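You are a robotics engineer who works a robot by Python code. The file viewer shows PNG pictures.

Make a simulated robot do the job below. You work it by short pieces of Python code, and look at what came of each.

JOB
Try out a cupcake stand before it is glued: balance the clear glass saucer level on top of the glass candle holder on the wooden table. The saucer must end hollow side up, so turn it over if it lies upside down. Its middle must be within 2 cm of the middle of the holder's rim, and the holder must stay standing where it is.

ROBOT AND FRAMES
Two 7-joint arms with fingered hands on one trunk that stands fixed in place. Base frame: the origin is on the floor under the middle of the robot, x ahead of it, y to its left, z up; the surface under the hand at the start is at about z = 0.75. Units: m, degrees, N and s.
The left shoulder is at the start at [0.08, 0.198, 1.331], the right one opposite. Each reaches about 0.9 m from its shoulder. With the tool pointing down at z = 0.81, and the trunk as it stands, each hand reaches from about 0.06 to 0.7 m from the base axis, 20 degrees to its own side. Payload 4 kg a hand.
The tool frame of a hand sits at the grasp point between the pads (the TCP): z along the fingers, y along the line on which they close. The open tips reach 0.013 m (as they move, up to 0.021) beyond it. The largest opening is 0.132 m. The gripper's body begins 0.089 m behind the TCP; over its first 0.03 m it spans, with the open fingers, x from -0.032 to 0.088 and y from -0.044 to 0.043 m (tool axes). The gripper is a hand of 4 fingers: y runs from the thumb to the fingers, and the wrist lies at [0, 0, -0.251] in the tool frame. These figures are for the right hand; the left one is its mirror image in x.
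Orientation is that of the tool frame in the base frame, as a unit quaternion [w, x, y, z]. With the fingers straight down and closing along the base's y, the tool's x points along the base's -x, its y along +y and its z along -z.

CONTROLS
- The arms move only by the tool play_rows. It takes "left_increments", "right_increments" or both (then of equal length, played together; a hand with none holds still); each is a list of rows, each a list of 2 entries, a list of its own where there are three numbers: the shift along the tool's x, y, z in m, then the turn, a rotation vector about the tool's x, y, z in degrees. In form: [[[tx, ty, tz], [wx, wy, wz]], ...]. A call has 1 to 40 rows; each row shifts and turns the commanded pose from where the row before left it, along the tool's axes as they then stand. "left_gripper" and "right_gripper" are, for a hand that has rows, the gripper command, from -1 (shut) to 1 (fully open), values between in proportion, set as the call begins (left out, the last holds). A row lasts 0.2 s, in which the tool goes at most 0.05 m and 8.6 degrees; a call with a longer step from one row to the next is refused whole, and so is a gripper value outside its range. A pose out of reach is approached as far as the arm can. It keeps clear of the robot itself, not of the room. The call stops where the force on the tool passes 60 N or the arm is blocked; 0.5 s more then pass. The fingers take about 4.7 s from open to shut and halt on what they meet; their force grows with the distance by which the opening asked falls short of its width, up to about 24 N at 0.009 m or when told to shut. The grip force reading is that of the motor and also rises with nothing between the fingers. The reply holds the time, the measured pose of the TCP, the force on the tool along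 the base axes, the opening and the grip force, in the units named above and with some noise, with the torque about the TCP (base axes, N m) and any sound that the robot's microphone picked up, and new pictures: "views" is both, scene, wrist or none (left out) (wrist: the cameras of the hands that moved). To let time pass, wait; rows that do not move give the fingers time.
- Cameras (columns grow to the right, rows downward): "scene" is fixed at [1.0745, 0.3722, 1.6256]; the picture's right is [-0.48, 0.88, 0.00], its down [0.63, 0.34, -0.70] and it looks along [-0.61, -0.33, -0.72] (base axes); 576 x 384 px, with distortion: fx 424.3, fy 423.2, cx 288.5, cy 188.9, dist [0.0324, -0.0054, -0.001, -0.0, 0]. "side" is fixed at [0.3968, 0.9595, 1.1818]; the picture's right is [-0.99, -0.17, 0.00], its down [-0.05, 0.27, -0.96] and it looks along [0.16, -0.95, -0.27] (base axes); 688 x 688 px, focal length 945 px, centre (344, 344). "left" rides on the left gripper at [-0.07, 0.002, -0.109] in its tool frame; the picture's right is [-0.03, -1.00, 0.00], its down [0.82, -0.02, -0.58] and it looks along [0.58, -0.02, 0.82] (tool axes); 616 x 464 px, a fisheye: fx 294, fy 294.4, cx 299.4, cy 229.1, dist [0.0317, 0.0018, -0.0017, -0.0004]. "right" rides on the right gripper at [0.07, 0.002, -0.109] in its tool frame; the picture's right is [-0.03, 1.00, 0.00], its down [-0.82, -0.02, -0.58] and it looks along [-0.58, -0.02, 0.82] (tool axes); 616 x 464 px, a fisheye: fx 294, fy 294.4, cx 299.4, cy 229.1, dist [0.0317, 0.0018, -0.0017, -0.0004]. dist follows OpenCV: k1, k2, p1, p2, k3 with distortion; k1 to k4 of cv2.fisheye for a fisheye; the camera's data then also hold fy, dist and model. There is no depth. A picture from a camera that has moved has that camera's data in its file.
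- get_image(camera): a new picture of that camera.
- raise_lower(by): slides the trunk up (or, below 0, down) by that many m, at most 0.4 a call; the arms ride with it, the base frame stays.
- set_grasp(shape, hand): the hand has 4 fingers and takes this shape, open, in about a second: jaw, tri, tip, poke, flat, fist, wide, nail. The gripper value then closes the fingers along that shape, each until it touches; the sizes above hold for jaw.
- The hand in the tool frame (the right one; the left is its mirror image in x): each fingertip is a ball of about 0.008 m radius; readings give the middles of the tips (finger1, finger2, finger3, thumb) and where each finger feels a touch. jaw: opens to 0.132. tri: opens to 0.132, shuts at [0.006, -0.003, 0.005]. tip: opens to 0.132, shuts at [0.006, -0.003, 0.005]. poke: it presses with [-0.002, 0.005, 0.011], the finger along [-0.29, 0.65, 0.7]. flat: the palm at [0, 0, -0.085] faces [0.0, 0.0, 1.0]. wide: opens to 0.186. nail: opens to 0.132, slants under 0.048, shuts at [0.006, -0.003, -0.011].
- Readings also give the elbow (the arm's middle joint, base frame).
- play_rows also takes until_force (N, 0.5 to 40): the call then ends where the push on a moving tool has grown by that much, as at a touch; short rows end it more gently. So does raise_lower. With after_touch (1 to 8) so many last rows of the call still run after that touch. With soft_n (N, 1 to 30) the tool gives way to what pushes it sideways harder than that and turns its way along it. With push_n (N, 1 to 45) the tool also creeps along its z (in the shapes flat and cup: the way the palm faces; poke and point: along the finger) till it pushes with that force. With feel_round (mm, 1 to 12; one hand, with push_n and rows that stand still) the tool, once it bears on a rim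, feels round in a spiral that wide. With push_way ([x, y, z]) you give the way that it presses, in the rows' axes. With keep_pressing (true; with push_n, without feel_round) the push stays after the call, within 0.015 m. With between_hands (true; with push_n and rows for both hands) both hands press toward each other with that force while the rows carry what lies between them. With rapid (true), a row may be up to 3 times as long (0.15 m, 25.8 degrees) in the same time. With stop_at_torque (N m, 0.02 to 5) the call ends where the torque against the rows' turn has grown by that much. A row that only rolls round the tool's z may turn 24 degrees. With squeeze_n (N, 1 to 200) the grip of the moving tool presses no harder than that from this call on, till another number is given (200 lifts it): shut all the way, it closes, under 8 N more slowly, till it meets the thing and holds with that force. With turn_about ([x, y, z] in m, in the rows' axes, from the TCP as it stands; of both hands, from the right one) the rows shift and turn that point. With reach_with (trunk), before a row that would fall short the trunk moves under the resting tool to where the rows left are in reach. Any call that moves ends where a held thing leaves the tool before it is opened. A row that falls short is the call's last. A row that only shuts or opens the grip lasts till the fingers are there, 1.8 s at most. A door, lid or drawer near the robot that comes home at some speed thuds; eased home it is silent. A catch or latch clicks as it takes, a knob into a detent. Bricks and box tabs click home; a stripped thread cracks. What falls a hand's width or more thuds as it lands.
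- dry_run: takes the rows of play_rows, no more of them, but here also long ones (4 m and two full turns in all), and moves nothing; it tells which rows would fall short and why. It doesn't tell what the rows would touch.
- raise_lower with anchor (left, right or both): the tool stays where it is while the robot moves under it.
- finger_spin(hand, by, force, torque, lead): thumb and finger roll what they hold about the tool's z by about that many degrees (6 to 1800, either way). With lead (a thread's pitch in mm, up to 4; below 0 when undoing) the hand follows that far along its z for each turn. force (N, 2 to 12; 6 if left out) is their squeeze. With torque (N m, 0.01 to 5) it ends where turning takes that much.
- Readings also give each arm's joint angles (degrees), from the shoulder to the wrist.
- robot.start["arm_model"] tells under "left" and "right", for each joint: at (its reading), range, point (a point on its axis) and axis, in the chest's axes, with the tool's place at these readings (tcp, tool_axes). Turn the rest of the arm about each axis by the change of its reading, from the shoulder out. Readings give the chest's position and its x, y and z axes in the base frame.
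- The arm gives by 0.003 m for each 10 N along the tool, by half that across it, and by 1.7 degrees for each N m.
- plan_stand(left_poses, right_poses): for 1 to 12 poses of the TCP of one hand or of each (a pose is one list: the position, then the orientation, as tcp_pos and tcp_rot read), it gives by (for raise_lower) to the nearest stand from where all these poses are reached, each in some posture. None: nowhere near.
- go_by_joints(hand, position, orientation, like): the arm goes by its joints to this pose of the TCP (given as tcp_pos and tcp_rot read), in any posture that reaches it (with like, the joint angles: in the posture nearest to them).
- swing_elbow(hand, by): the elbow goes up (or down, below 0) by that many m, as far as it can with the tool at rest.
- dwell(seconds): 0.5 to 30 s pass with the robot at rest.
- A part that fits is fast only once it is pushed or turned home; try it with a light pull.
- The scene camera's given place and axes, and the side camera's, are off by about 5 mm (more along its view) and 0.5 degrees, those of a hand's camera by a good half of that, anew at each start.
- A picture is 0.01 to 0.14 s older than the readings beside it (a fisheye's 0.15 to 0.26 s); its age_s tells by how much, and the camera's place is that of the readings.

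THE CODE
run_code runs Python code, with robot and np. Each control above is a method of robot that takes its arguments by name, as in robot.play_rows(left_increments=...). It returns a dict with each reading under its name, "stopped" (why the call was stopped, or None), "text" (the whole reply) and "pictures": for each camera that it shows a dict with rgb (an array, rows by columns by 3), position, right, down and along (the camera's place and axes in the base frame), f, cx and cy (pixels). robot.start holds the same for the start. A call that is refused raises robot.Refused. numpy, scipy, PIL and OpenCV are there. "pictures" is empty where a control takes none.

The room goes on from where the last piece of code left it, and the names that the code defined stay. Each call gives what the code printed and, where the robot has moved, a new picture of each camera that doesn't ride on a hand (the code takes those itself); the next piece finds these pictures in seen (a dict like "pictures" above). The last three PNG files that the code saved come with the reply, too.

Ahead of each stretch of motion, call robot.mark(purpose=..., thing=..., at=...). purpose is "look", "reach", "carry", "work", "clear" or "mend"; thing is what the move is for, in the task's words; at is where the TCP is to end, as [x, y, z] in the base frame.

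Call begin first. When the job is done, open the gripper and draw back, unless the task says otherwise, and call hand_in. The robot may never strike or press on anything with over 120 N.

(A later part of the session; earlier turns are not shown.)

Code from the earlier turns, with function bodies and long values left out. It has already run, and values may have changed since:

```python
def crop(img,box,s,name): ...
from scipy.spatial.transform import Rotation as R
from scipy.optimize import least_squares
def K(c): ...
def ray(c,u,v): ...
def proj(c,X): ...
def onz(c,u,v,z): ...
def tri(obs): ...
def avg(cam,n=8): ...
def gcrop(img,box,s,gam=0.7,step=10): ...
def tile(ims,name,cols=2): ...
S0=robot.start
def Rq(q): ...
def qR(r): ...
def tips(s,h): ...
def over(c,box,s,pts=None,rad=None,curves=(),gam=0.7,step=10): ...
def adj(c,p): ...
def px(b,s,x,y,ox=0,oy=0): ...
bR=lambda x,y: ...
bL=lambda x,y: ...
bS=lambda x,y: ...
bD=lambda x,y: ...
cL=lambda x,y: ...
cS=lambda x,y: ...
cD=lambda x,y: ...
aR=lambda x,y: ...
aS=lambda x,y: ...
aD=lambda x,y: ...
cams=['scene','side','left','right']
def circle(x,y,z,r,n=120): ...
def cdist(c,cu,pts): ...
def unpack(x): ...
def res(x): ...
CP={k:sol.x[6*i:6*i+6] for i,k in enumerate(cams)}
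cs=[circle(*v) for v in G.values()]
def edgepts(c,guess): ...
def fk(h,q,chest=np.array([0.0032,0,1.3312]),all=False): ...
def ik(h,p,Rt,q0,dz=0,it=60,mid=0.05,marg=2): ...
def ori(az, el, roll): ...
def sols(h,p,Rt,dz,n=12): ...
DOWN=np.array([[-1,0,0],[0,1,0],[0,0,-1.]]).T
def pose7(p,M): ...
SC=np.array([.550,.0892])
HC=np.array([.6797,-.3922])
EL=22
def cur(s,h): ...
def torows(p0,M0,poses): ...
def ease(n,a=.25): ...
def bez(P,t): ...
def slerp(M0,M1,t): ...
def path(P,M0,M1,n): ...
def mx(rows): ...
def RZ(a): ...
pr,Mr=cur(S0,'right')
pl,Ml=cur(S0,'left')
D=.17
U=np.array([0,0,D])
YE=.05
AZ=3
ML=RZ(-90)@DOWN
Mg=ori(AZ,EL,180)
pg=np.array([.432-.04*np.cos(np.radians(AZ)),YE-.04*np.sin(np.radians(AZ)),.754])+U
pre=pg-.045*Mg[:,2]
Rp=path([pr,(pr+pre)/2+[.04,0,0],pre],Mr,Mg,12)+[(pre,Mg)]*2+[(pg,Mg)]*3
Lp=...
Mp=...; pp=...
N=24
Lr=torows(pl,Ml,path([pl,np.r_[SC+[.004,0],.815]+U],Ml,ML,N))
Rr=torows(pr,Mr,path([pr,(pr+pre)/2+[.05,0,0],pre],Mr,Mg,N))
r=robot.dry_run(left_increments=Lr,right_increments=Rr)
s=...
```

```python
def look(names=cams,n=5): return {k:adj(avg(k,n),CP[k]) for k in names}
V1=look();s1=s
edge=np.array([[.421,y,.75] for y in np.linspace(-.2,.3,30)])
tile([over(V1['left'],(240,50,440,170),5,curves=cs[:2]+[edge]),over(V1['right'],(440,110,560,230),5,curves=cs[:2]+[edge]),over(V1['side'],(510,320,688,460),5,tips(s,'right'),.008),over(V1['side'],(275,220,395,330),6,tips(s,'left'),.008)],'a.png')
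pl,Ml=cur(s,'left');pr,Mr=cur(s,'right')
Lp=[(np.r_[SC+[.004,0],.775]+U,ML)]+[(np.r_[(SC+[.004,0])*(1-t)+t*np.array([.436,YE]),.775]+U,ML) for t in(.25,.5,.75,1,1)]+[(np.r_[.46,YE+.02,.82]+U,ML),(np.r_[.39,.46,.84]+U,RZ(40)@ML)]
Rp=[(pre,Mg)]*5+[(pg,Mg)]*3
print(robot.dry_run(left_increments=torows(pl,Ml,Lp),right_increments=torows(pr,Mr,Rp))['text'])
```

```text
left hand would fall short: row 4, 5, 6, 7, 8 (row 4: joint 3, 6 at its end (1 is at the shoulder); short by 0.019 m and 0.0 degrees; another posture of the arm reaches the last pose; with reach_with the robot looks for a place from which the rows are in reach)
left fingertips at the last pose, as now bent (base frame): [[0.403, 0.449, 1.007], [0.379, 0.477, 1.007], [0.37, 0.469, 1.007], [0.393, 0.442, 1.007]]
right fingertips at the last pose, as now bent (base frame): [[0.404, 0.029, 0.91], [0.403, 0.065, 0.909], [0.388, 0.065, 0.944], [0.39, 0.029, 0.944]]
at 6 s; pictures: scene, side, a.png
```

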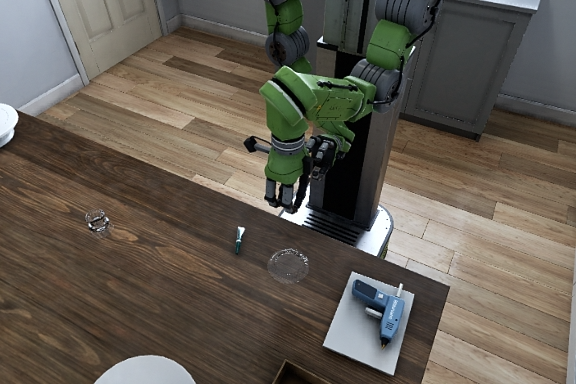

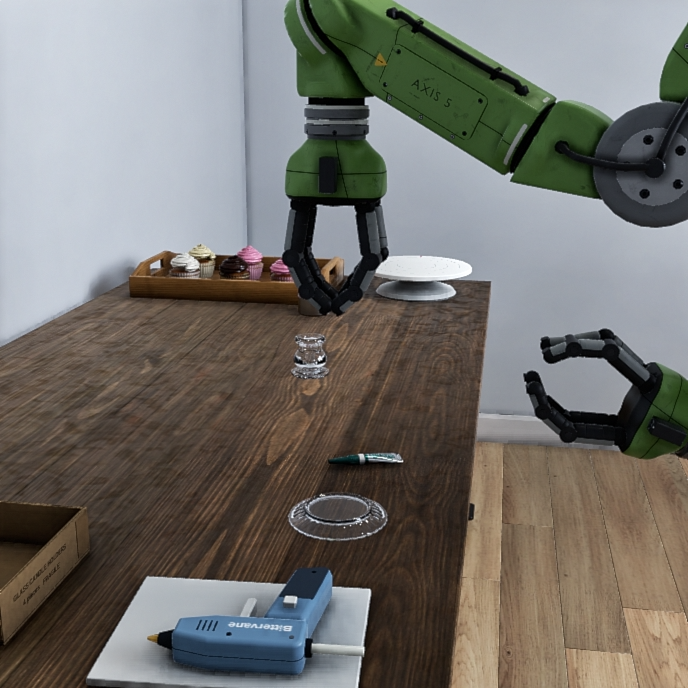

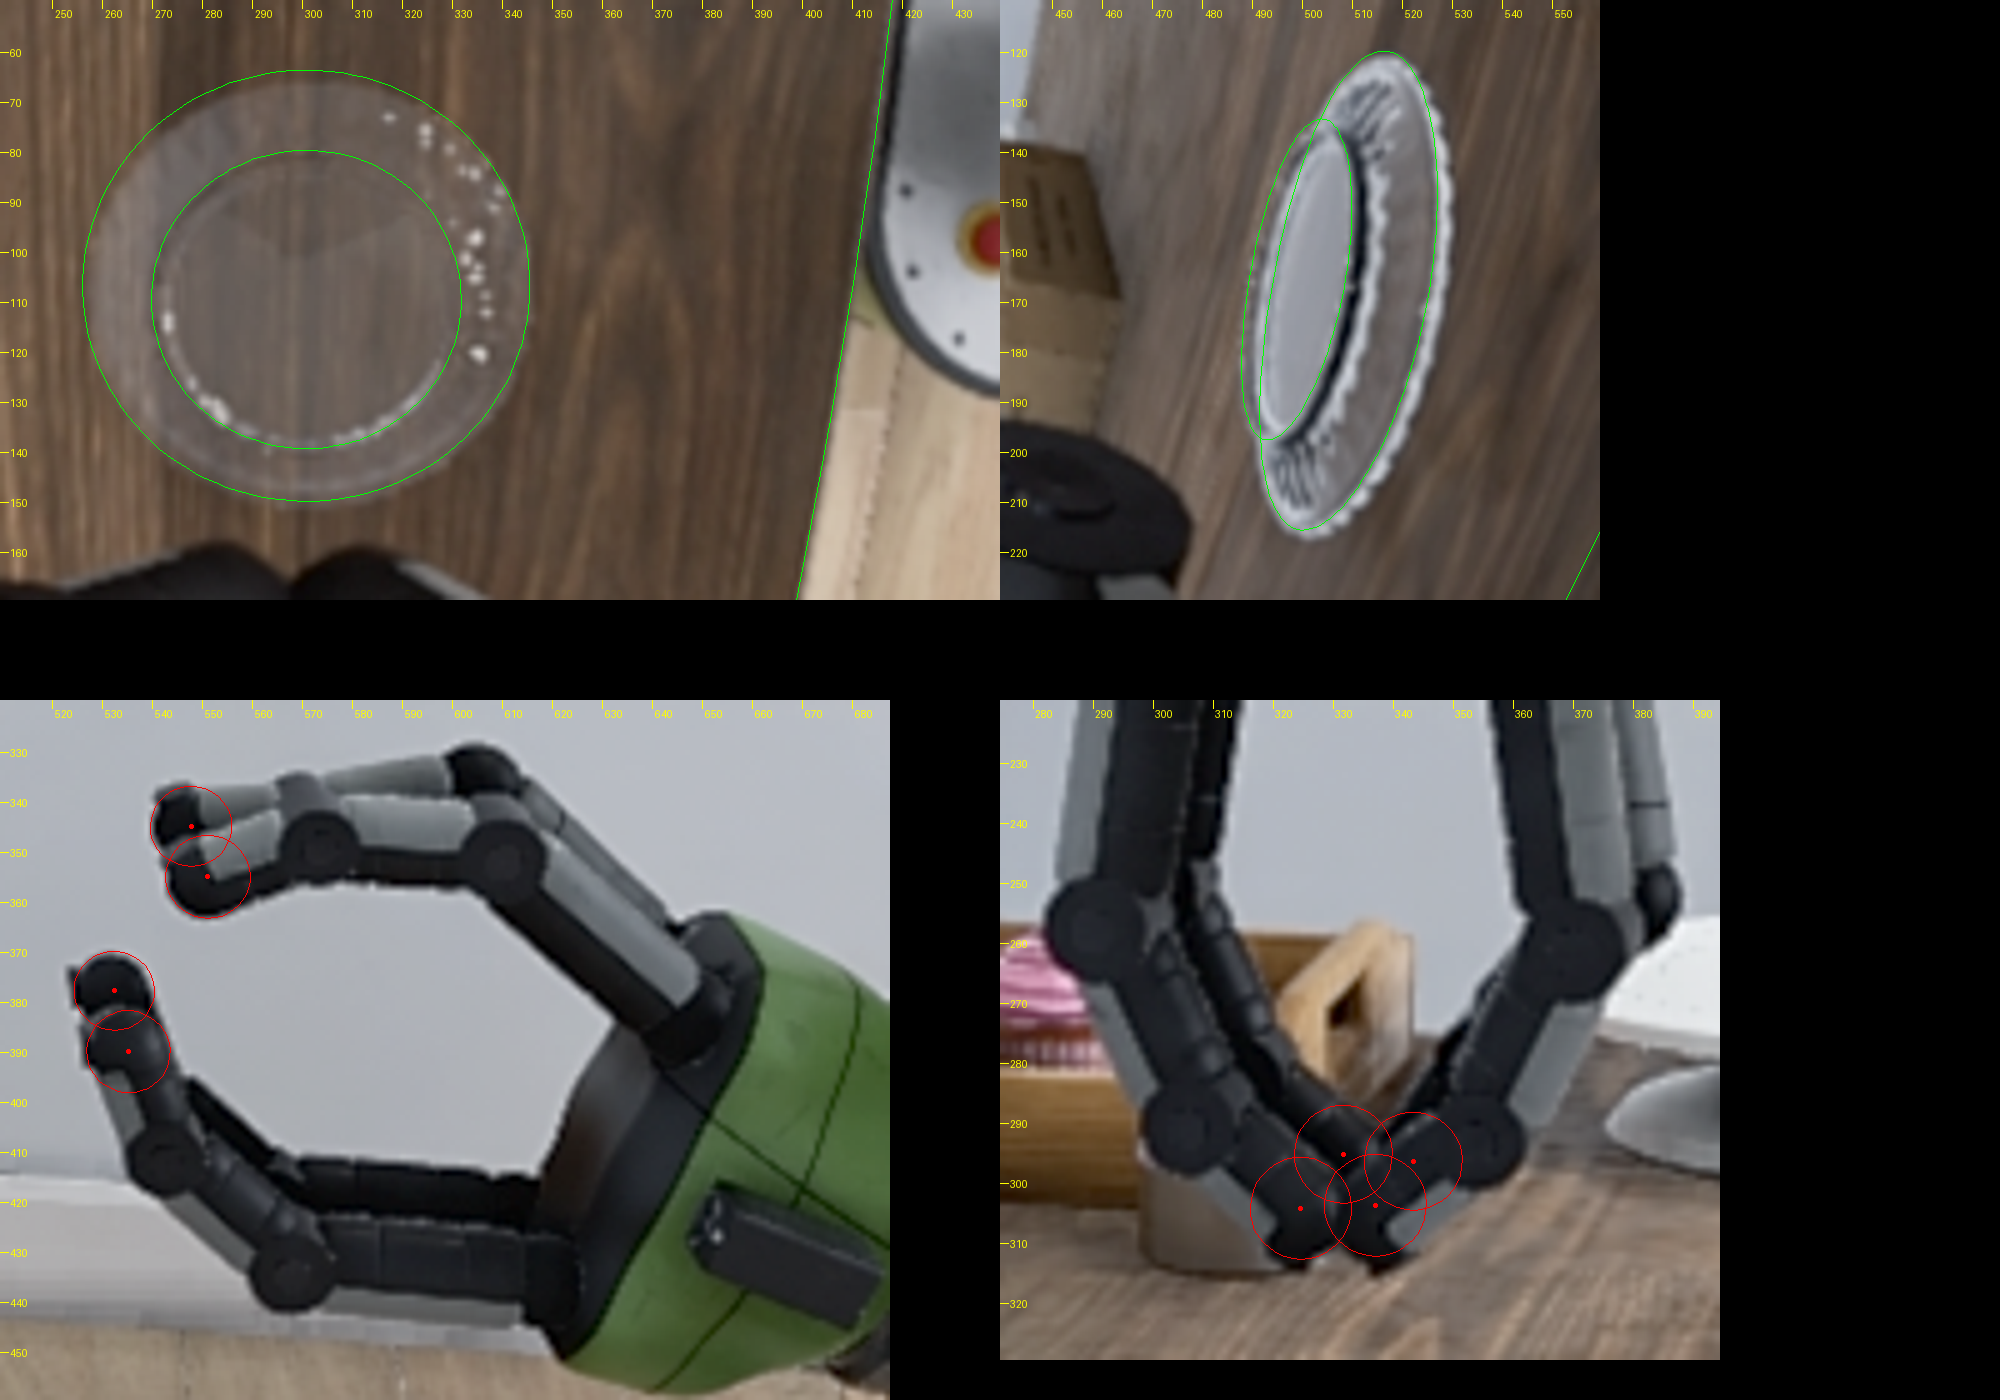

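```python
SC=np.array([.5495,.0902])
def RY(a): return R.from_euler('y',a,degrees=True).as_matrix()
SE=np.array([.431,YE]);dv=(SE-SC)/np.linalg.norm(SE-SC);daz=np.degrees(np.arctan2(-dv[1],-dv[0]));print(dv,daz)
for yaw in(0,daz):
  for tilt in(0,4,8):
    M=RZ(yaw)@RY(-tilt)@ML;o=RZ(yaw)[:2,0]*.039
    Lp=[(np.r_[SC+o,.774]+U,M)]+[(np.r_[SC*(1-t)+t*SE+o,.774]+U,M) for t in(.25,.5,.75,1,1)]+[(np.r_[.50,YE+.04,.82]+U,RZ(yaw)@RY(-12)@ML),(np.r_[.42,.52,.86]+U,RZ(45)@RY(-22)@ML)]
    print(yaw,tilt,robot.dry_run(left_increments=torows(pl,Ml,Lp),right_increments=torows(pr,Mr,Rp))['text'].split('left fingertips')[0])
```

```text
[-0.947  -0.3213] 18.739017580541713
0 0 left hand would fall short: row 5, 6 (row 5: joint 3, 6 at its end (1 is at the shoulder); short by 0.007 m and 0.0 degrees; another posture of the arm reaches the last pose; with reach_with the robot looks for a place from which the rows are in reach)

0 4 every row is in reach

0 8 every row is in reach

18.739017580541713 0 left hand would fall short: row 5, 6, 8 (row 5: joint 3, 6 at its end (1 is at the shoulder); short by 0.011 m and 0.0 degrees; another posture of the arm reaches the last pose; with reach_with the robot looks for a place from which the rows are in reach)

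18.739017580541713 4 every row is in reach

18.739017580541713 8 every row is in reach
at 6 s; pictures: scene, side
```

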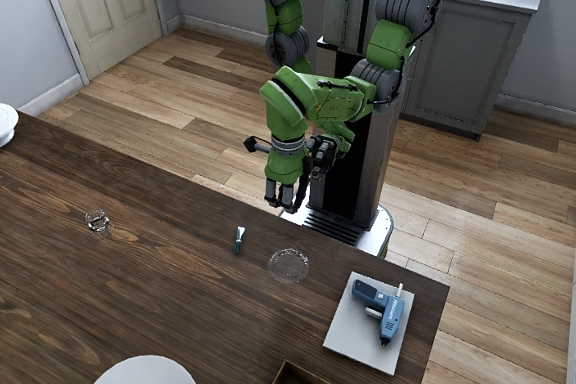

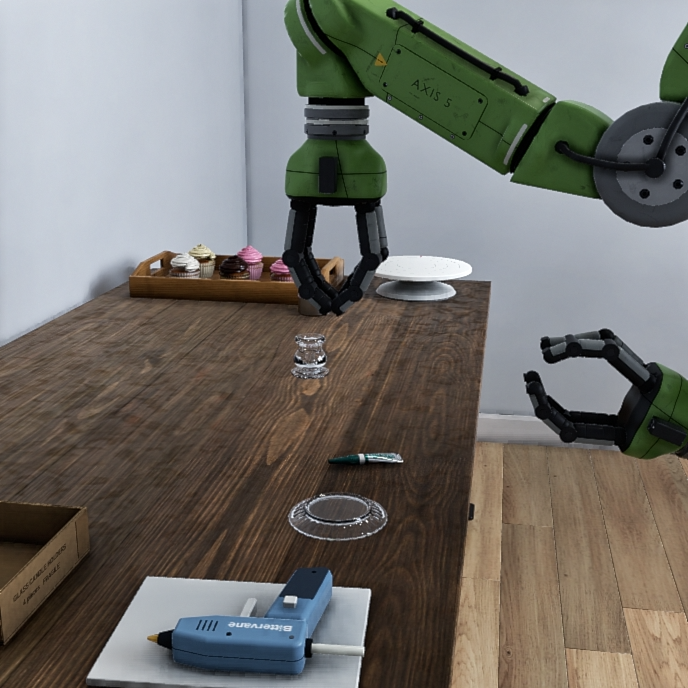

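```python
MD=RZ(daz)@RY(-5)@ML;o=-dv*.041
def brief(s,hs=('left','right')):
    print('t',s['t'],'stopped',s['stopped'],'chest',s['chest position'])
    for k,v in s.items():
        if any(k.startswith(h) for h in hs) or 'sound' in k: print('  ',k,v)
robot.mark(purpose='reach',thing='clear glass saucer',at=[*map(float,SC+o),.772])
s=robot.raise_lower(by=-.17);print(s['stopped'],s['left_tcp_pos'],s['right_tcp_pos'])
pl,Ml=cur(s,'left');tgt=np.r_[SC+o,.783]
s=robot.play_rows(left_increments=torows(pl,Ml,path([pl,tgt+[0,0,.025],tgt],Ml,MD,6)))
print(s['stopped'],s['left_tcp_pos'],s['left_force'])
pl,Ml=cur(s,'left')
s=robot.play_rows(left_increments=[[list(map(float,Ml.T@[0,0,-.0015])),[0,0,0]]]*12,until_force=2.5)
print(s['text'])
V=look()
tile([over(V['side'],(260,450,400,550),7,tips(s,'left'),.008,curves=cs[:2]),over(V['left'],(150,50,450,330),3,curves=cs[:2],step=20)],'a.png')
over(V['right'],(0,0,616,464),2,curves=cs[:2]+[edge],step=50).save('b.png')
```

```text
None [0.552, 0.0893, 0.8124] [0.349, 0.0453, 0.739]
None [0.5881, 0.1023, 0.7836] [-0.1, 0.5, 0.2]
t: 13.9
left_tcp_pos: [0.5883, 0.1028, 0.7683]
left_tcp_rot: [0.027, 0.581, 0.813, 0.033]
left_force: [0.6, -0.6, -0.5]
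left_ft_torque: [-0.02, -0.02, -0.02]
left_grip_width: 0.0
left_gripper_force: 3.3
left_shape: jaw
left_fingertips: [[-0.0179, 0.0067, 0.0049], [0.0184, 0.0077, 0.0052], [0.0184, -0.0062, 0.0038], [-0.0179, -0.0077, 0.0043]]
left_joint angles: [-11.7, 39.3, -19.5, 90.3, 128.0, 134.0, 160.0]
left_elbow: [0.2734, 0.1578, 0.9467]
right_tcp_pos: [0.3493, 0.0458, 0.7387]
right_tcp_rot: [0.6, -0.413, 0.385, -0.567]
right_force: [0.6, 0.2, -0.9]
right_ft_torque: [0.0, 0.04, 0.01]
right_grip_width: 0.0224
right_gripper_force: 0.1
right_shape: jaw
right_fingertips: [[0.0182, 0.0181, 0.0046], [-0.0186, 0.0188, 0.0045], [-0.0181, -0.0195, 0.0054], [0.0186, -0.0193, 0.005]]
right_joint angles: [-81.6, 6.2, -12.0, 51.7, 26.1, 119.2, 94.4]
right_elbow: [0.0842, -0.1635, 0.8849]
left joints allow a turn about the tool's z of: [330.0, -10.0]
trunk travel left (down, up): [-0.632, 0.208]
chest position: [0.0025, 0.0003, 1.2224]
chest axes: [[1.0, 0.0, -0.0018], [0.0, 1.0, -0.0002], [0.0018, 0.0002, 1.0]]
at 14 s; pictures: scene, side, a.png, b.png
```

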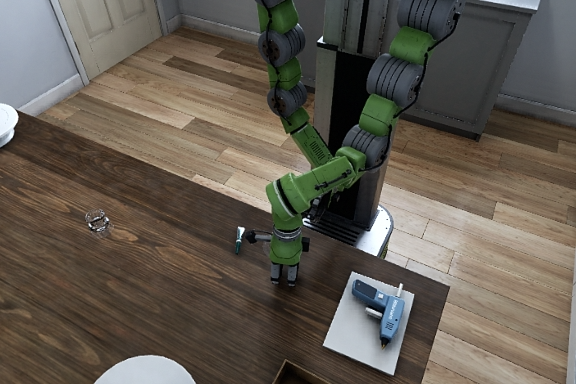

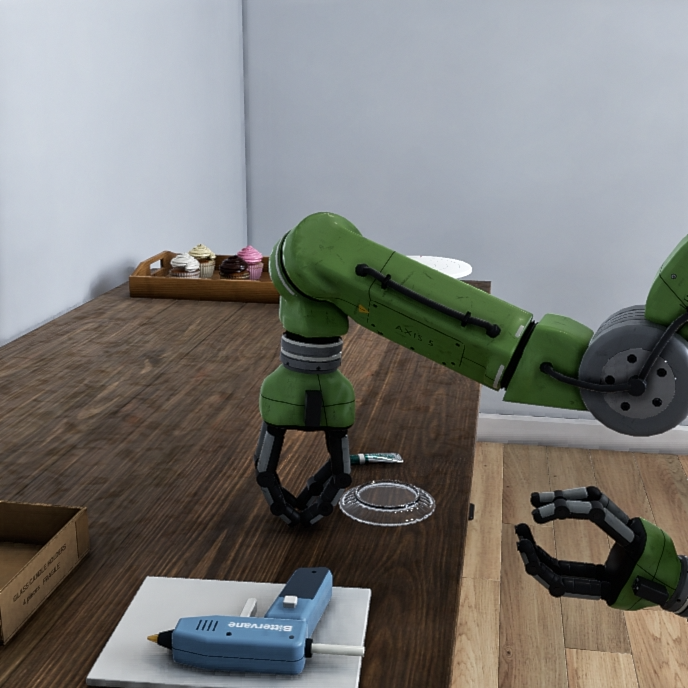

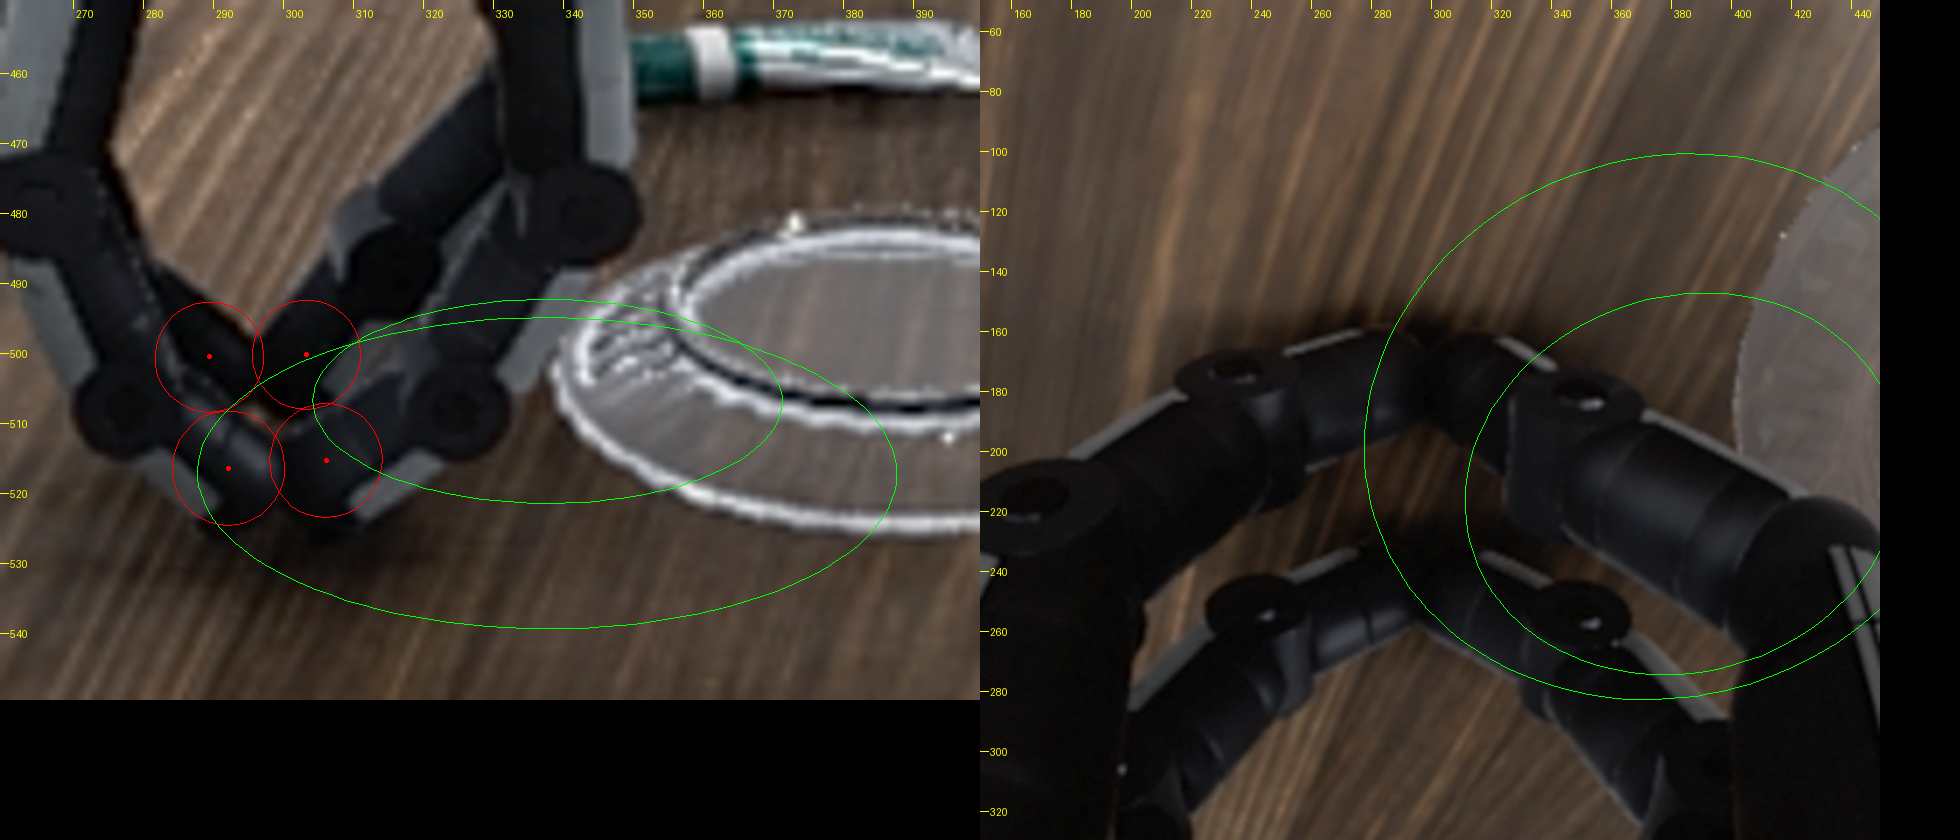

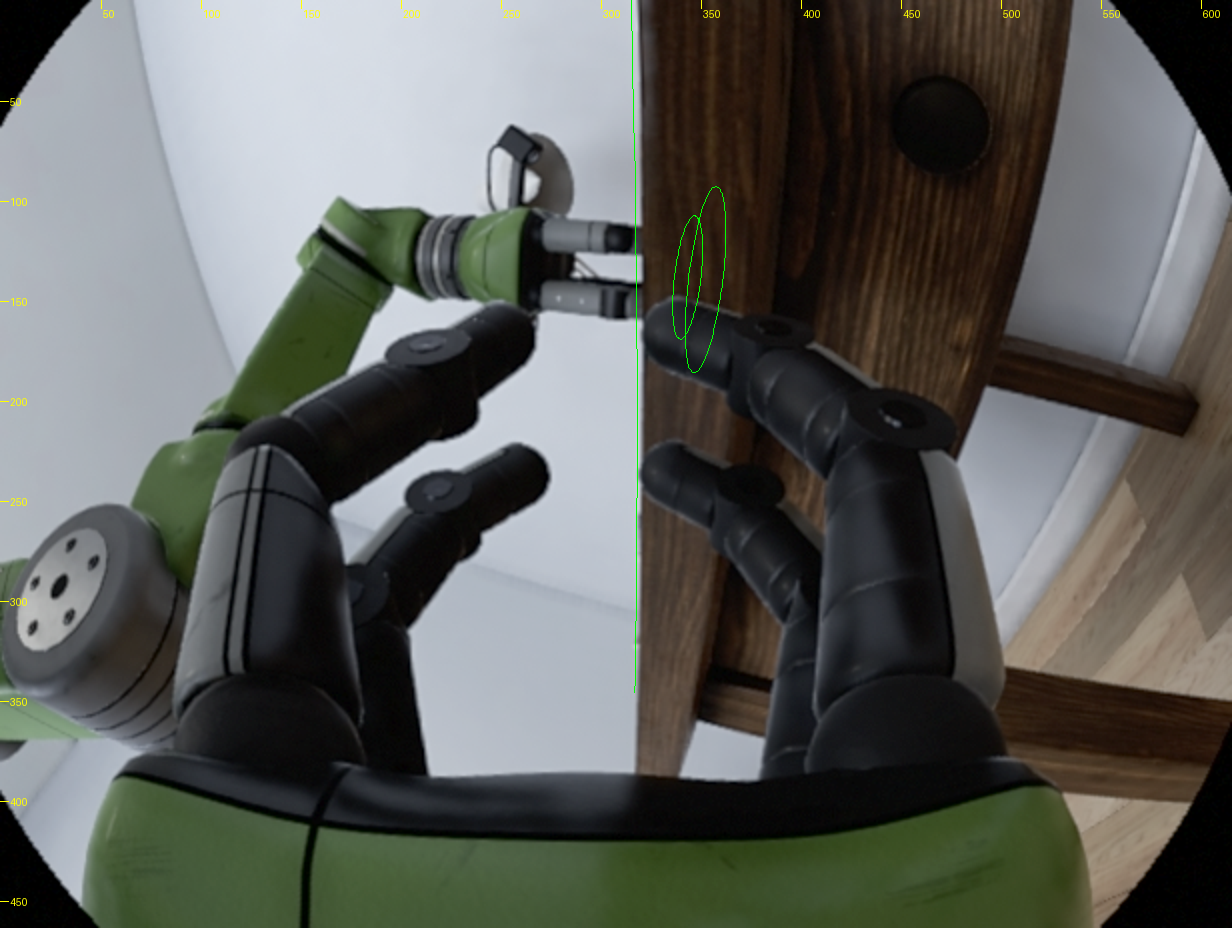

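```python
print(s['stopped'])
V2=V
print('knob',tri([(V['side'],472.5,511),(V['right'],470,61)]))
tile([gcrop(V['side']['rgb'],(320,440,460,540),7),gcrop(V['left']['rgb'],(380,10,616,250),3,step=20)],'a.png')
```

```text
None
knob (array([ 0.4121, -0.0286,  0.6879]), [array([ 2.5204, 20.5824]), array([-39.9365, -26.2175])])
at 14 s; pictures: a.png
```

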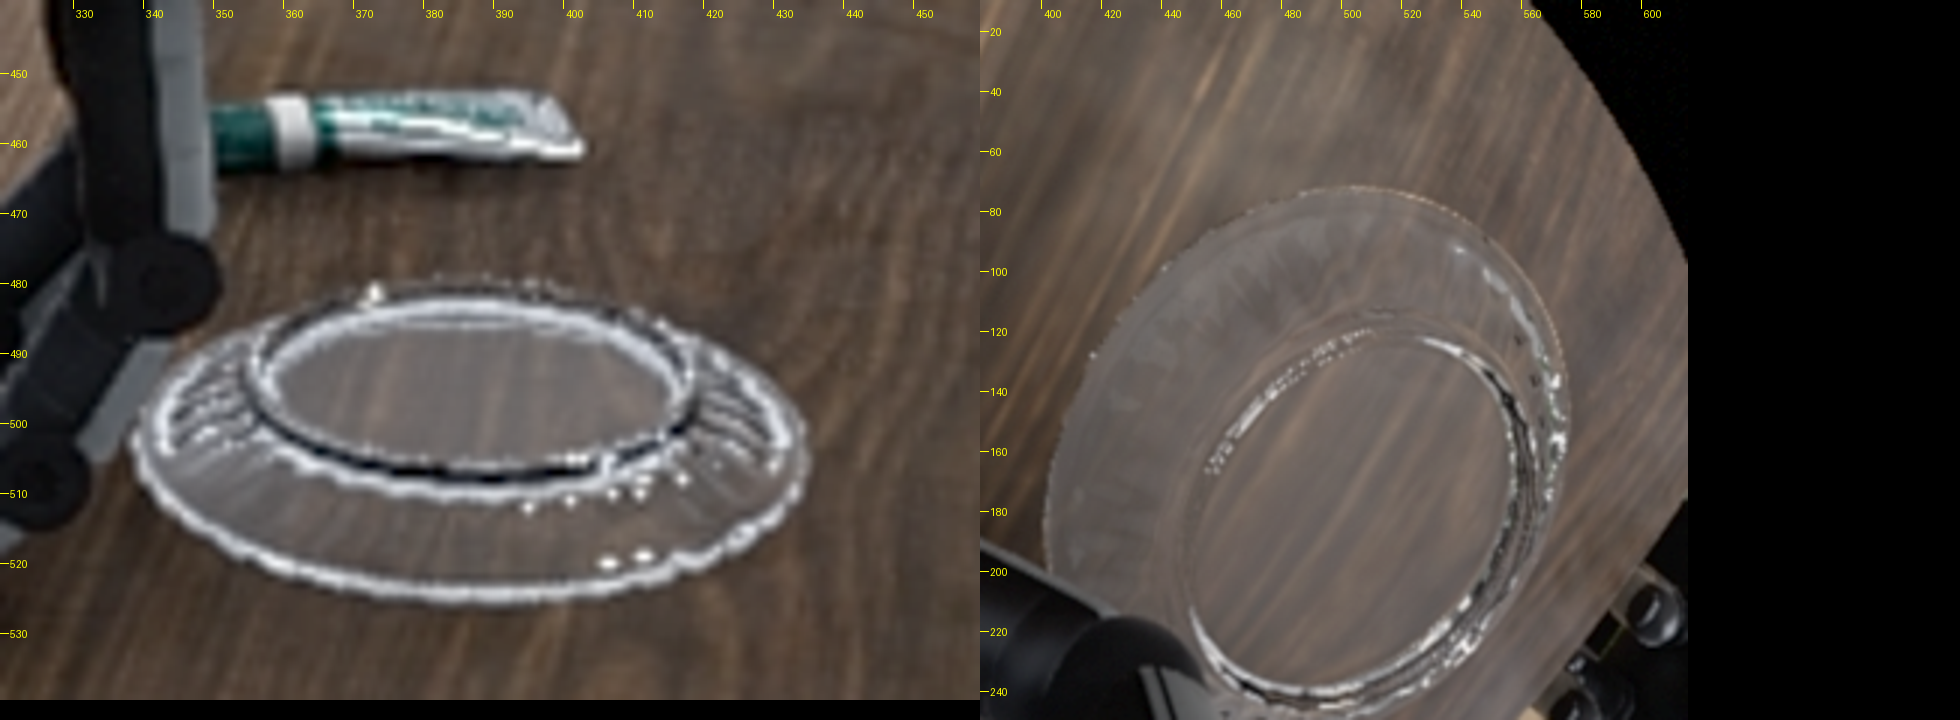

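```python
dD=lambda x,y:px((320,440),7,x,y); dL=lambda x,y:px((380,10),3,x,y,980)
obs=[(V['side'],0,[dD(*p) for p in[(130,435),(810,455),(480,603),(250,557),(700,567),(160,500),(785,515)]]),
(V['left'],0,[dL(*p) for p in[(1043,510),(1062,415),(1095,352),(1165,266),(1250,209),(1360,186),(1460,212),(1525,275),(1565,375)]]),
(V['side'],1,[dD(*p) for p in[(246,372),(696,378),(470,273),(470,476),(340,455),(600,460)]])]
def r2(x,free=True):
    cu=[circle(x[0],x[1],x[2],x[3]),circle(x[0],x[1],x[4],x[5])]
    return np.concatenate([cdist(c,cu[i],np.array(p)) for c,i,p in obs]+[[(x[2]-.751)/.002]])
so=least_squares(r2,[.505,.05,.7515,.0512,.7623,.0343],x_scale=.01);print(so.x,so.fun.round(1))
SC2=so.x[:2]
# drawer knob
for xk in(.40,.41,.42):
    d=ray(V['right'],470,61);print('knob',V['right']['position']+d*(xk-V['right']['position'][0])/d[0])
pl,Ml=cur(s,'left');pr,Mr=cur(s,'right')
MC=RZ(-180+AZ)@DOWN;SE=np.array([.431,YE])
pg0=pg-U;pre0=pre-U
Lp=path([pl,pl+[0,0,.035],np.r_[SC2,.815],np.r_[SC2,.785]],Ml,MC,16)+[(np.r_[SC2,.765],MC)]+[(np.r_[SC2*(1-t)+t*SE,.765],MC) for t in np.linspace(0,1,9)[1:]]
Rp=[(pr,Mr)]*len(Lp)+[(pg0,Mg)]*3
Lp+=[Lp[-1],(np.r_[SE+[.005,0],.80],MC),(np.r_[.42,.52,.86],RZ(45)@RY(-22)@MC)]
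print(robot.dry_run(left_increments=torows(pl,Ml,Lp),right_increments=torows(pr,Mr,Rp))['text'])
```

```text
[0.5037 0.0491 0.7521 0.0514 0.763  0.0344] [ 0.8 -1.   1.2  0.6  0.4  0.5 -0.2 -0.1  0.2 -0.8 -0.8 -0.4 -0.1  0.9  0.3  0.4  0.4 -1.3  1.2  0.4  0.6 -0.1  0.5]
knob [ 0.4    -0.0194  0.6686]
knob [ 0.41   -0.0188  0.6669]
knob [ 0.42   -0.0181  0.6653]
every row is in reach
left fingertips at the last pose, as now bent (base frame): [[0.415, 0.505, 0.848], [0.438, 0.529, 0.862], [0.428, 0.537, 0.863], [0.405, 0.514, 0.848]]
right fingertips at the last pose, as now bent (base frame): [[0.403, 0.03, 0.739], [0.401, 0.066, 0.738], [0.387, 0.065, 0.773], [0.389, 0.029, 0.773]]
at 14 s; pictures: scene, side
```

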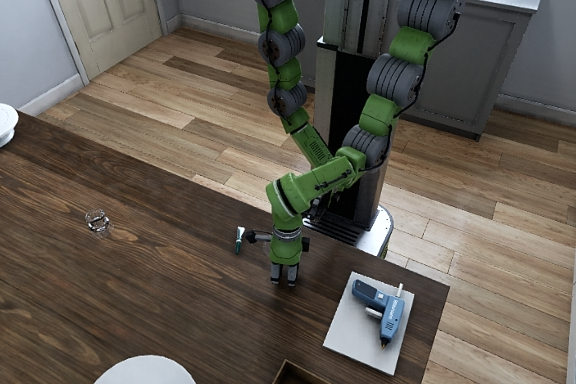

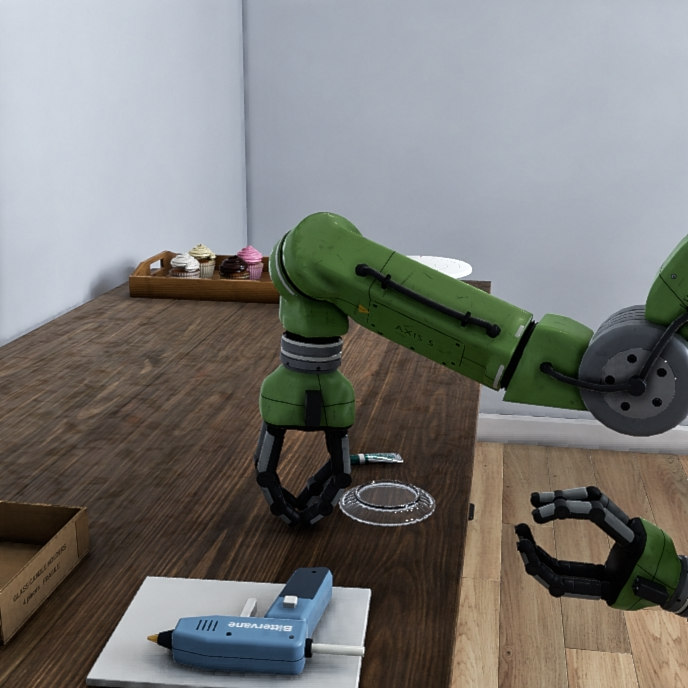

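```python
robot.mark(purpose='mend',thing='clear glass saucer',at=[*map(float,SC2),.765])
Lr=torows(pl,Ml,path([pl,pl+[0,0,.04],np.r_[SC2,.805],np.r_[SC2,.777]],Ml,MC,20));print(mx(Lr))
s=robot.play_rows(left_increments=Lr,left_gripper=2*.106/.132-1)
brief(s,('left',))
V=look()
cs2=[circle(*SC2,.7517,.0514),circle(*SC2,.7626,.0344)]
tile([over(V['side'],(320,420,480,560),6,tips(s,'left'),.008,curves=cs2),over(V['left'],(120,50,480,330),3,tips(s,'left'),.008,curves=cs2+[edge],step=20)],'a.png')
```

```text
(np.float64(0.009987581704790416), np.float64(7.065107289183382))
t 18.2 stopped None chest [0.0022, 0.0002, 1.2224]
   left_tcp_pos [0.5042, 0.0483, 0.775]
   left_tcp_rot [-0.002, 1.0, 0.025, -0.001]
   left_force [0.5, 0.3, -0.9]
   left_ft_torque [0.01, -0.02, -0.01]
   left_grip_width 0.106
   left_gripper_force 0.0
   left_shape jaw
   left_fingertips [[-0.0181, 0.0612, 0.0053], [0.0184, 0.0613, 0.0056], [0.0183, -0.0615, 0.0048], [-0.0181, -0.0606, 0.0054]]
   left_joint angles [-19.5, 32.8, -21.4, 105.0, 110.9, 158.0, 43.5]
   left_elbow [0.2292, 0.1432, 0.9252]
   left joints allow a turn about the tool's z of [210.0, -130.0]
at 18 s; pictures: scene, side
```

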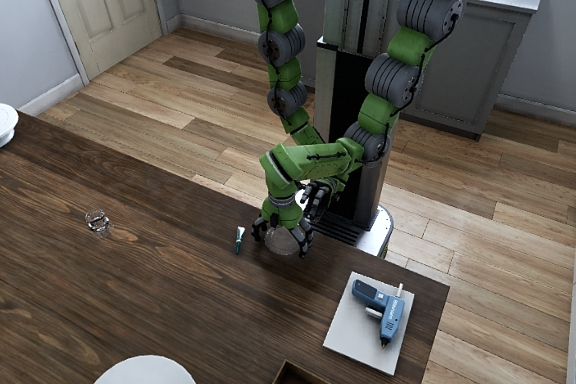

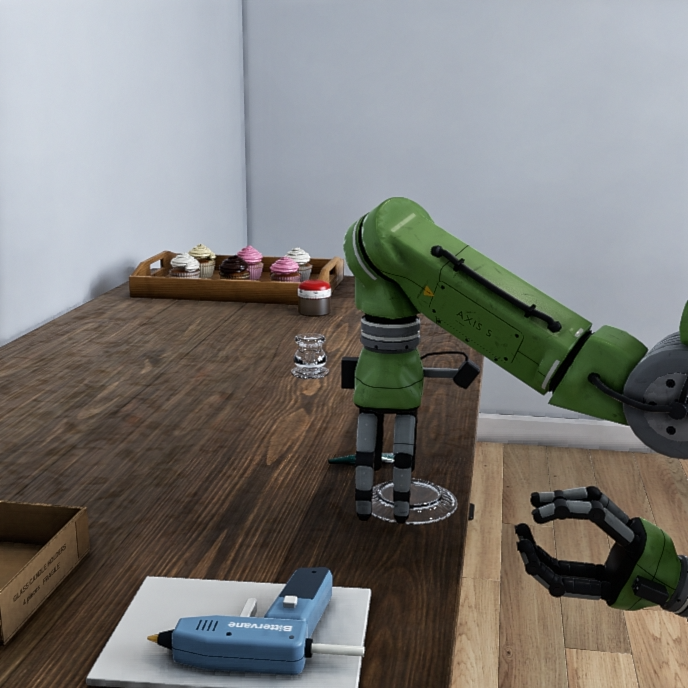

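```python
V3=V;Vn=look()
print(robot.get_image(camera='side')['text'])
tile([over(V['side'],(330,450,480,550),6,tips(s,'left'),.008,curves=cs2),over(Vn['side'],(330,450,480,550),6)],'d.png')
over(Vn['left'],(0,0,616,464),2,tips(s,'left'),.008,curves=cs2+[edge],step=20).save('e.png')
over(Vn['right'],(0,0,616,464),2,curves=cs2+[edge],step=20).save('f.png')
print(s['text'])
```

```text
taken
t: 18.2
left_tcp_pos: [0.5042, 0.0483, 0.775]
left_tcp_rot: [-0.002, 1.0, 0.025, -0.001]
left_force: [0.5, 0.3, -0.9]
left_ft_torque: [0.01, -0.02, -0.01]
left_grip_width: 0.106
left_gripper_force: 0.0
left_shape: jaw
left_fingertips: [[-0.0181, 0.0612, 0.0053], [0.0184, 0.0613, 0.0056], [0.0183, -0.0615, 0.0048], [-0.0181, -0.0606, 0.0054]]
left_joint angles: [-19.5, 32.8, -21.4, 105.0, 110.9, 158.0, 43.5]
left_elbow: [0.2292, 0.1432, 0.9252]
right_tcp_pos: [0.3493, 0.0457, 0.7387]
right_tcp_rot: [0.6, -0.413, 0.385, -0.567]
right_force: [0.3, -0.6, 0.3]
right_ft_torque: [0.03, -0.02, -0.05]
right_grip_width: 0.0224
right_gripper_force: 0.0
right_shape: jaw
right_fingertips: [[0.0182, 0.0181, 0.0046], [-0.0186, 0.0188, 0.0045], [-0.0181, -0.0195, 0.0054], [0.0186, -0.0193, 0.005]]
right_joint angles: [-81.5, 6.2, -12.0, 51.7, 26.1, 119.2, 94.4]
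right_elbow: [0.0842, -0.1635, 0.8849]
left joints allow a turn about the tool's z of: [210.0, -130.0]
trunk travel left (down, up): [-0.632, 0.208]
chest position: [0.0022, 0.0002, 1.2224]
chest axes: [[1.0, 0.0, -0.0015], [0.0, 1.0, -0.0001], [0.0015, 0.0001, 1.0]]
at 18 s; pictures: d.png, e.png, f.png
```

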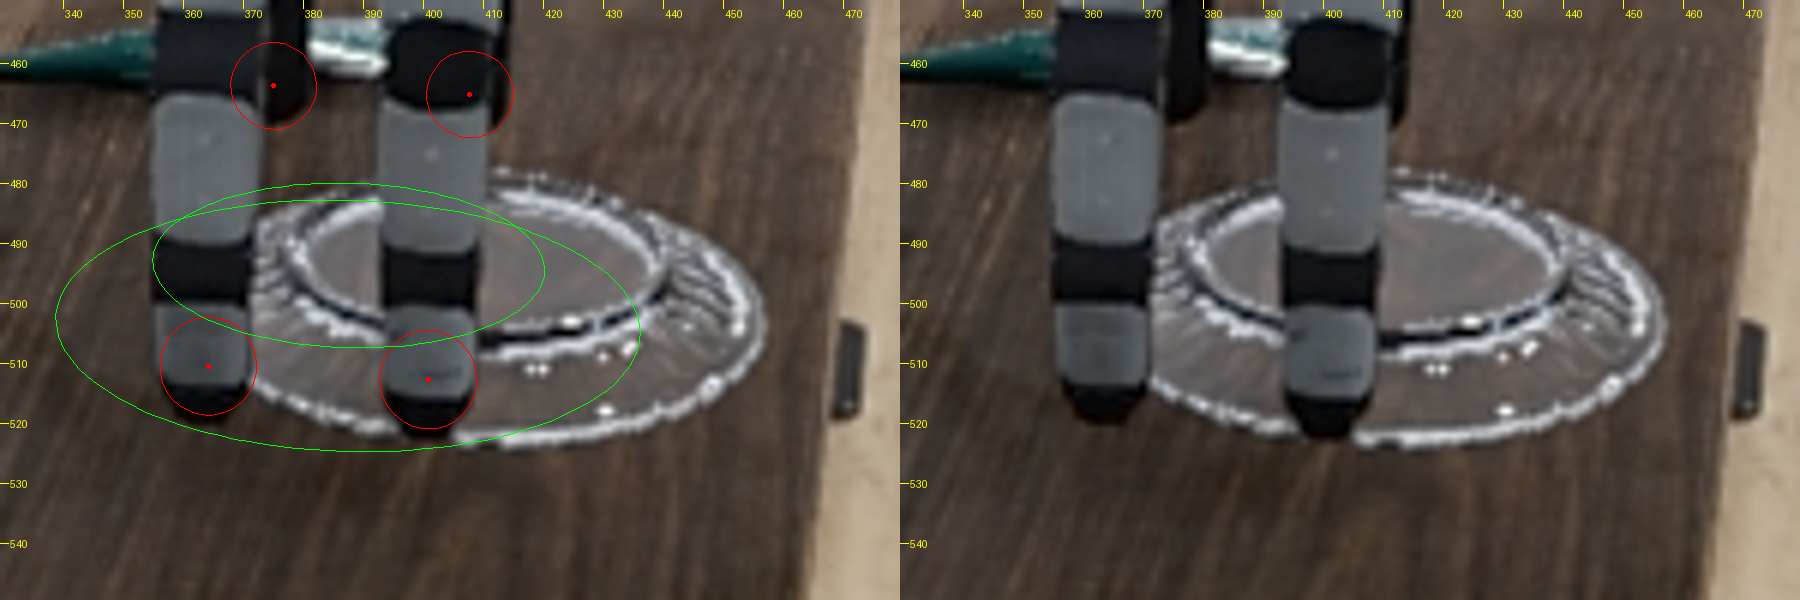

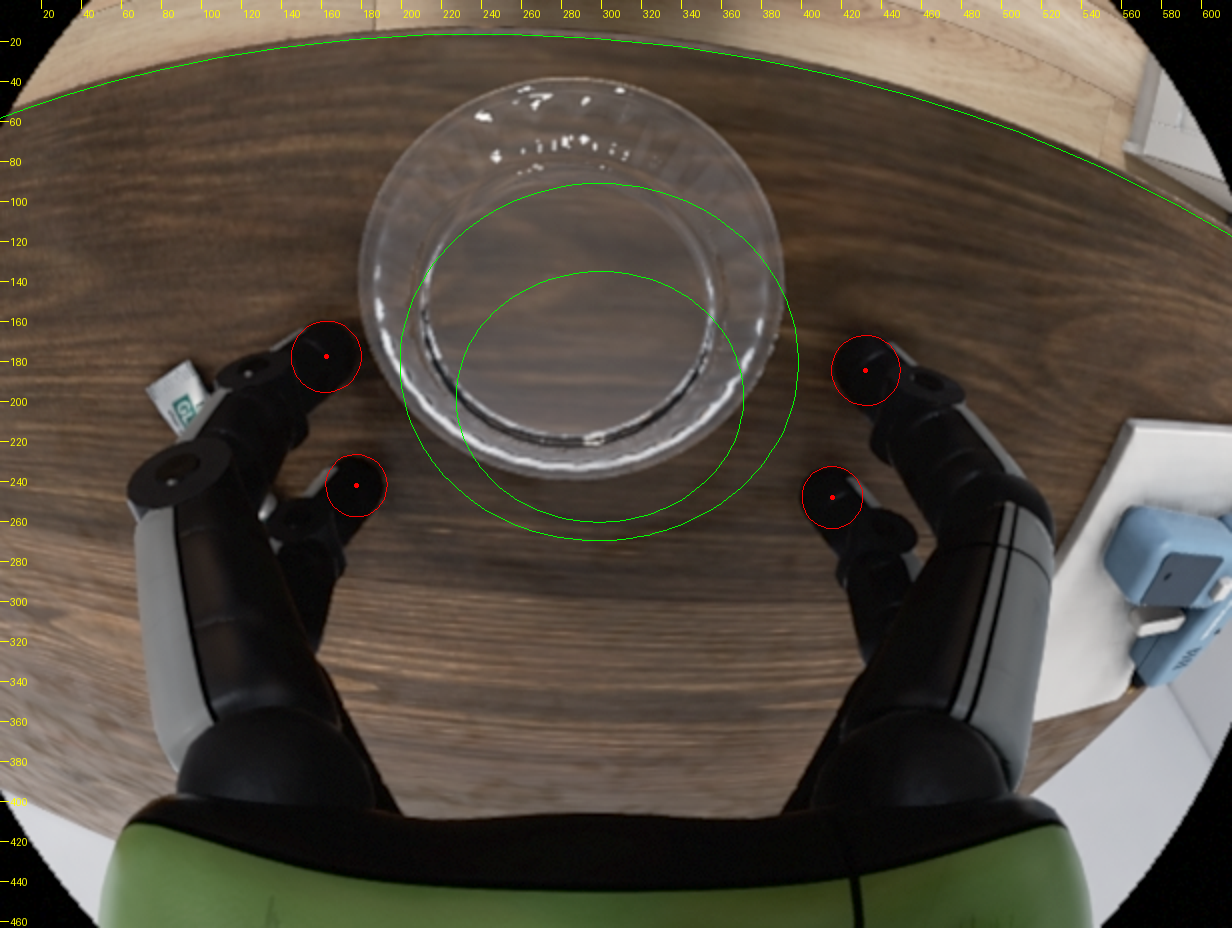

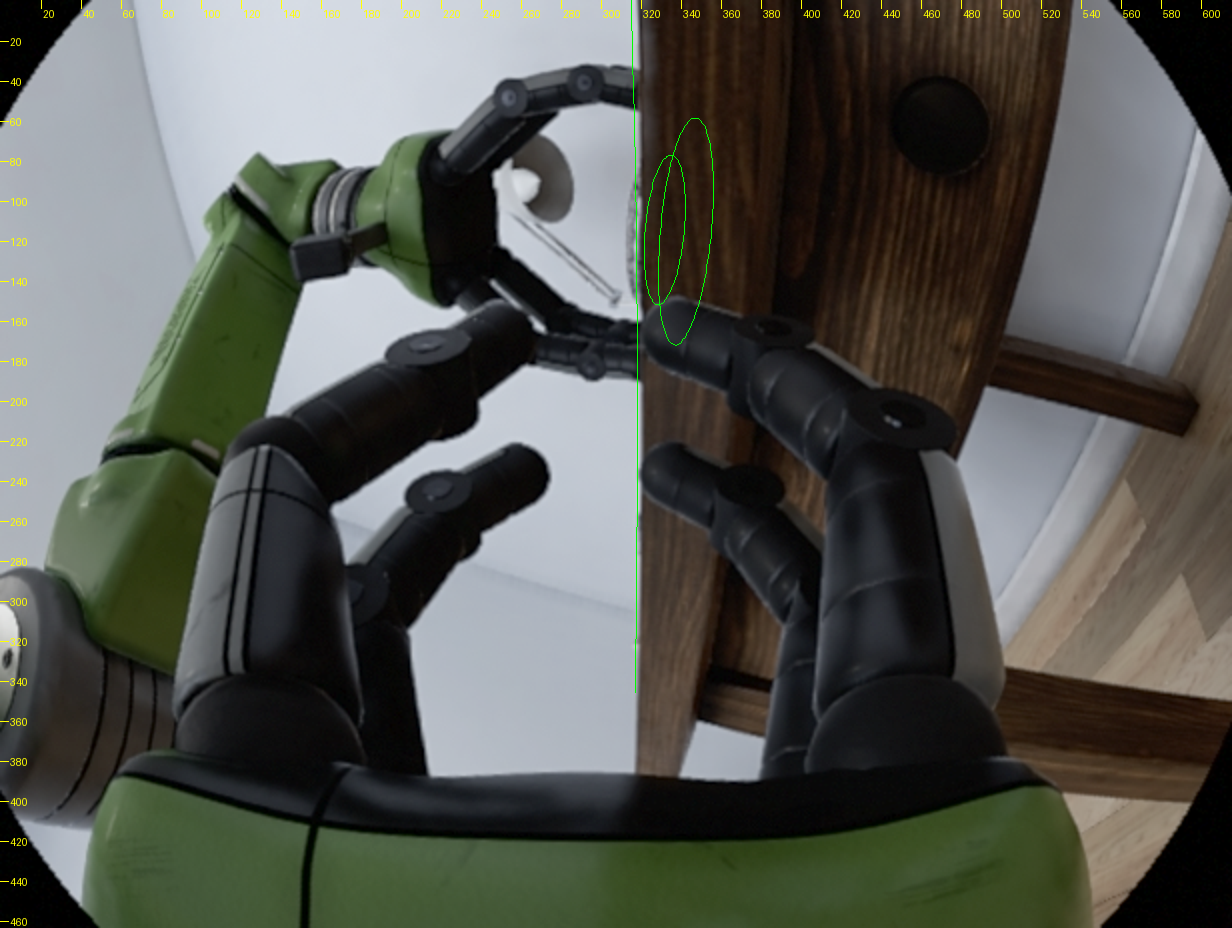

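```python
eL=lambda x,y:px((0,0),2,x,y); eD=lambda x,y:px((330,450),6,x,y,900)
obs=[(Vn['left'],0,[eL(*p) for p in[(358,275),(570,77),(785,275),(575,480),(420,140),(715,135),(410,412),(735,412)]]),
(Vn['side'],0,[eD(*p) for p in[(1666,322),(1400,446),(1550,415),(1620,385),(1200,405)]])]
def r3(x): return np.concatenate([cdist(c,circle(x[0],x[1],x[2],.0514),np.array(p)) for c,i,p in obs])
so=least_squares(r3,[.48,.04,.7515],x_scale=.01);print(so.x,so.fun.round(1));SC3=so.x[:2]
pl,Ml=cur(s,'left');pr,Mr=cur(s,'right')
Lp=[(np.r_[SC3,.774],MC),(np.r_[SC3,.7645],MC)]+[(np.r_[SC3*(1-t)+t*SE,.7645],MC) for t in np.linspace(0,1,11)[1:]]
Rp=[(pr,Mr)]*len(Lp)+[(pg0,Mg)]*3
Lp+=[Lp[-1],(np.r_[SE+[.005,0],.80],MC),(np.r_[.42,.52,.86],RZ(45)@RY(-22)@MC)]
print(robot.dry_run(left_increments=torows(pl,Ml,Lp),right_increments=torows(pr,Mr,Rp))['text'])
print(robot.dry_run(left_increments=torows(pl,Ml,Lp))['text'])
q=s['left_joint angles']
for p,M in Lp[:13]:
    q,e=ik('left',p,M,q,dz=-.109,mid=0,marg=0);print(q.round(),round(e,4))
cs3=[circle(*SC3,.7517,.0514),circle(*SC3,.7626,.0344)]
over(Vn['left'],(130,0,470,280),4,curves=cs3+[edge],step=20).save('a.png')
```

```text
[0.4816 0.0401 0.7518] [ 0.1  1.2  0.2 -0.7 -0.6 -0.7  0.4  0.3 -0.6  1.3 -0.7 -0.8 -0.1]
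every row is in reach
left fingertips at the last pose, as now bent (base frame): [[0.455, 0.469, 0.849], [0.477, 0.494, 0.862], [0.386, 0.576, 0.86], [0.364, 0.551, 0.846]]
right fingertips at the last pose, as now bent (base frame): [[0.403, 0.03, 0.739], [0.401, 0.066, 0.738], [0.387, 0.065, 0.773], [0.389, 0.029, 0.773]]
every row is in reach
left fingertips at the last pose, as now bent (base frame): [[0.455, 0.469, 0.849], [0.477, 0.494, 0.862], [0.386, 0.576, 0.86], [0.364, 0.551, 0.846]]
[-21.  30. -22. 109. 108. 162.  42.] 0.0
[-21.  29. -21. 108. 113. 157.  47.] 0.0
[-21.  28. -21. 109. 111. 158.  46.] 0.0
[-22.  28. -21. 110. 110. 159.  45.] 0.0
[-22.  27. -21. 111. 109. 160.  44.] 0.0
[-22.  26. -22. 113. 108. 161.  43.] 0.0
[-22.  26. -22. 114. 107. 163.  42.] 0.0
[-22.  25. -22. 115. 106. 164.  41.] 0.0
[-22.  26. -26. 118. 106. 164.  41.] 0.0003
[-22.  25. -26. 119. 106. 164.  41.] 0.0016
[-22.  24. -26. 120. 106. 164.  41.] 0.0028
[-23.  23. -26. 121. 106. 164.  41.] 0.004
[-23.  23. -26. 121. 106. 164.  41.] 0.004
at 18 s; pictures: scene, side, a.png
```

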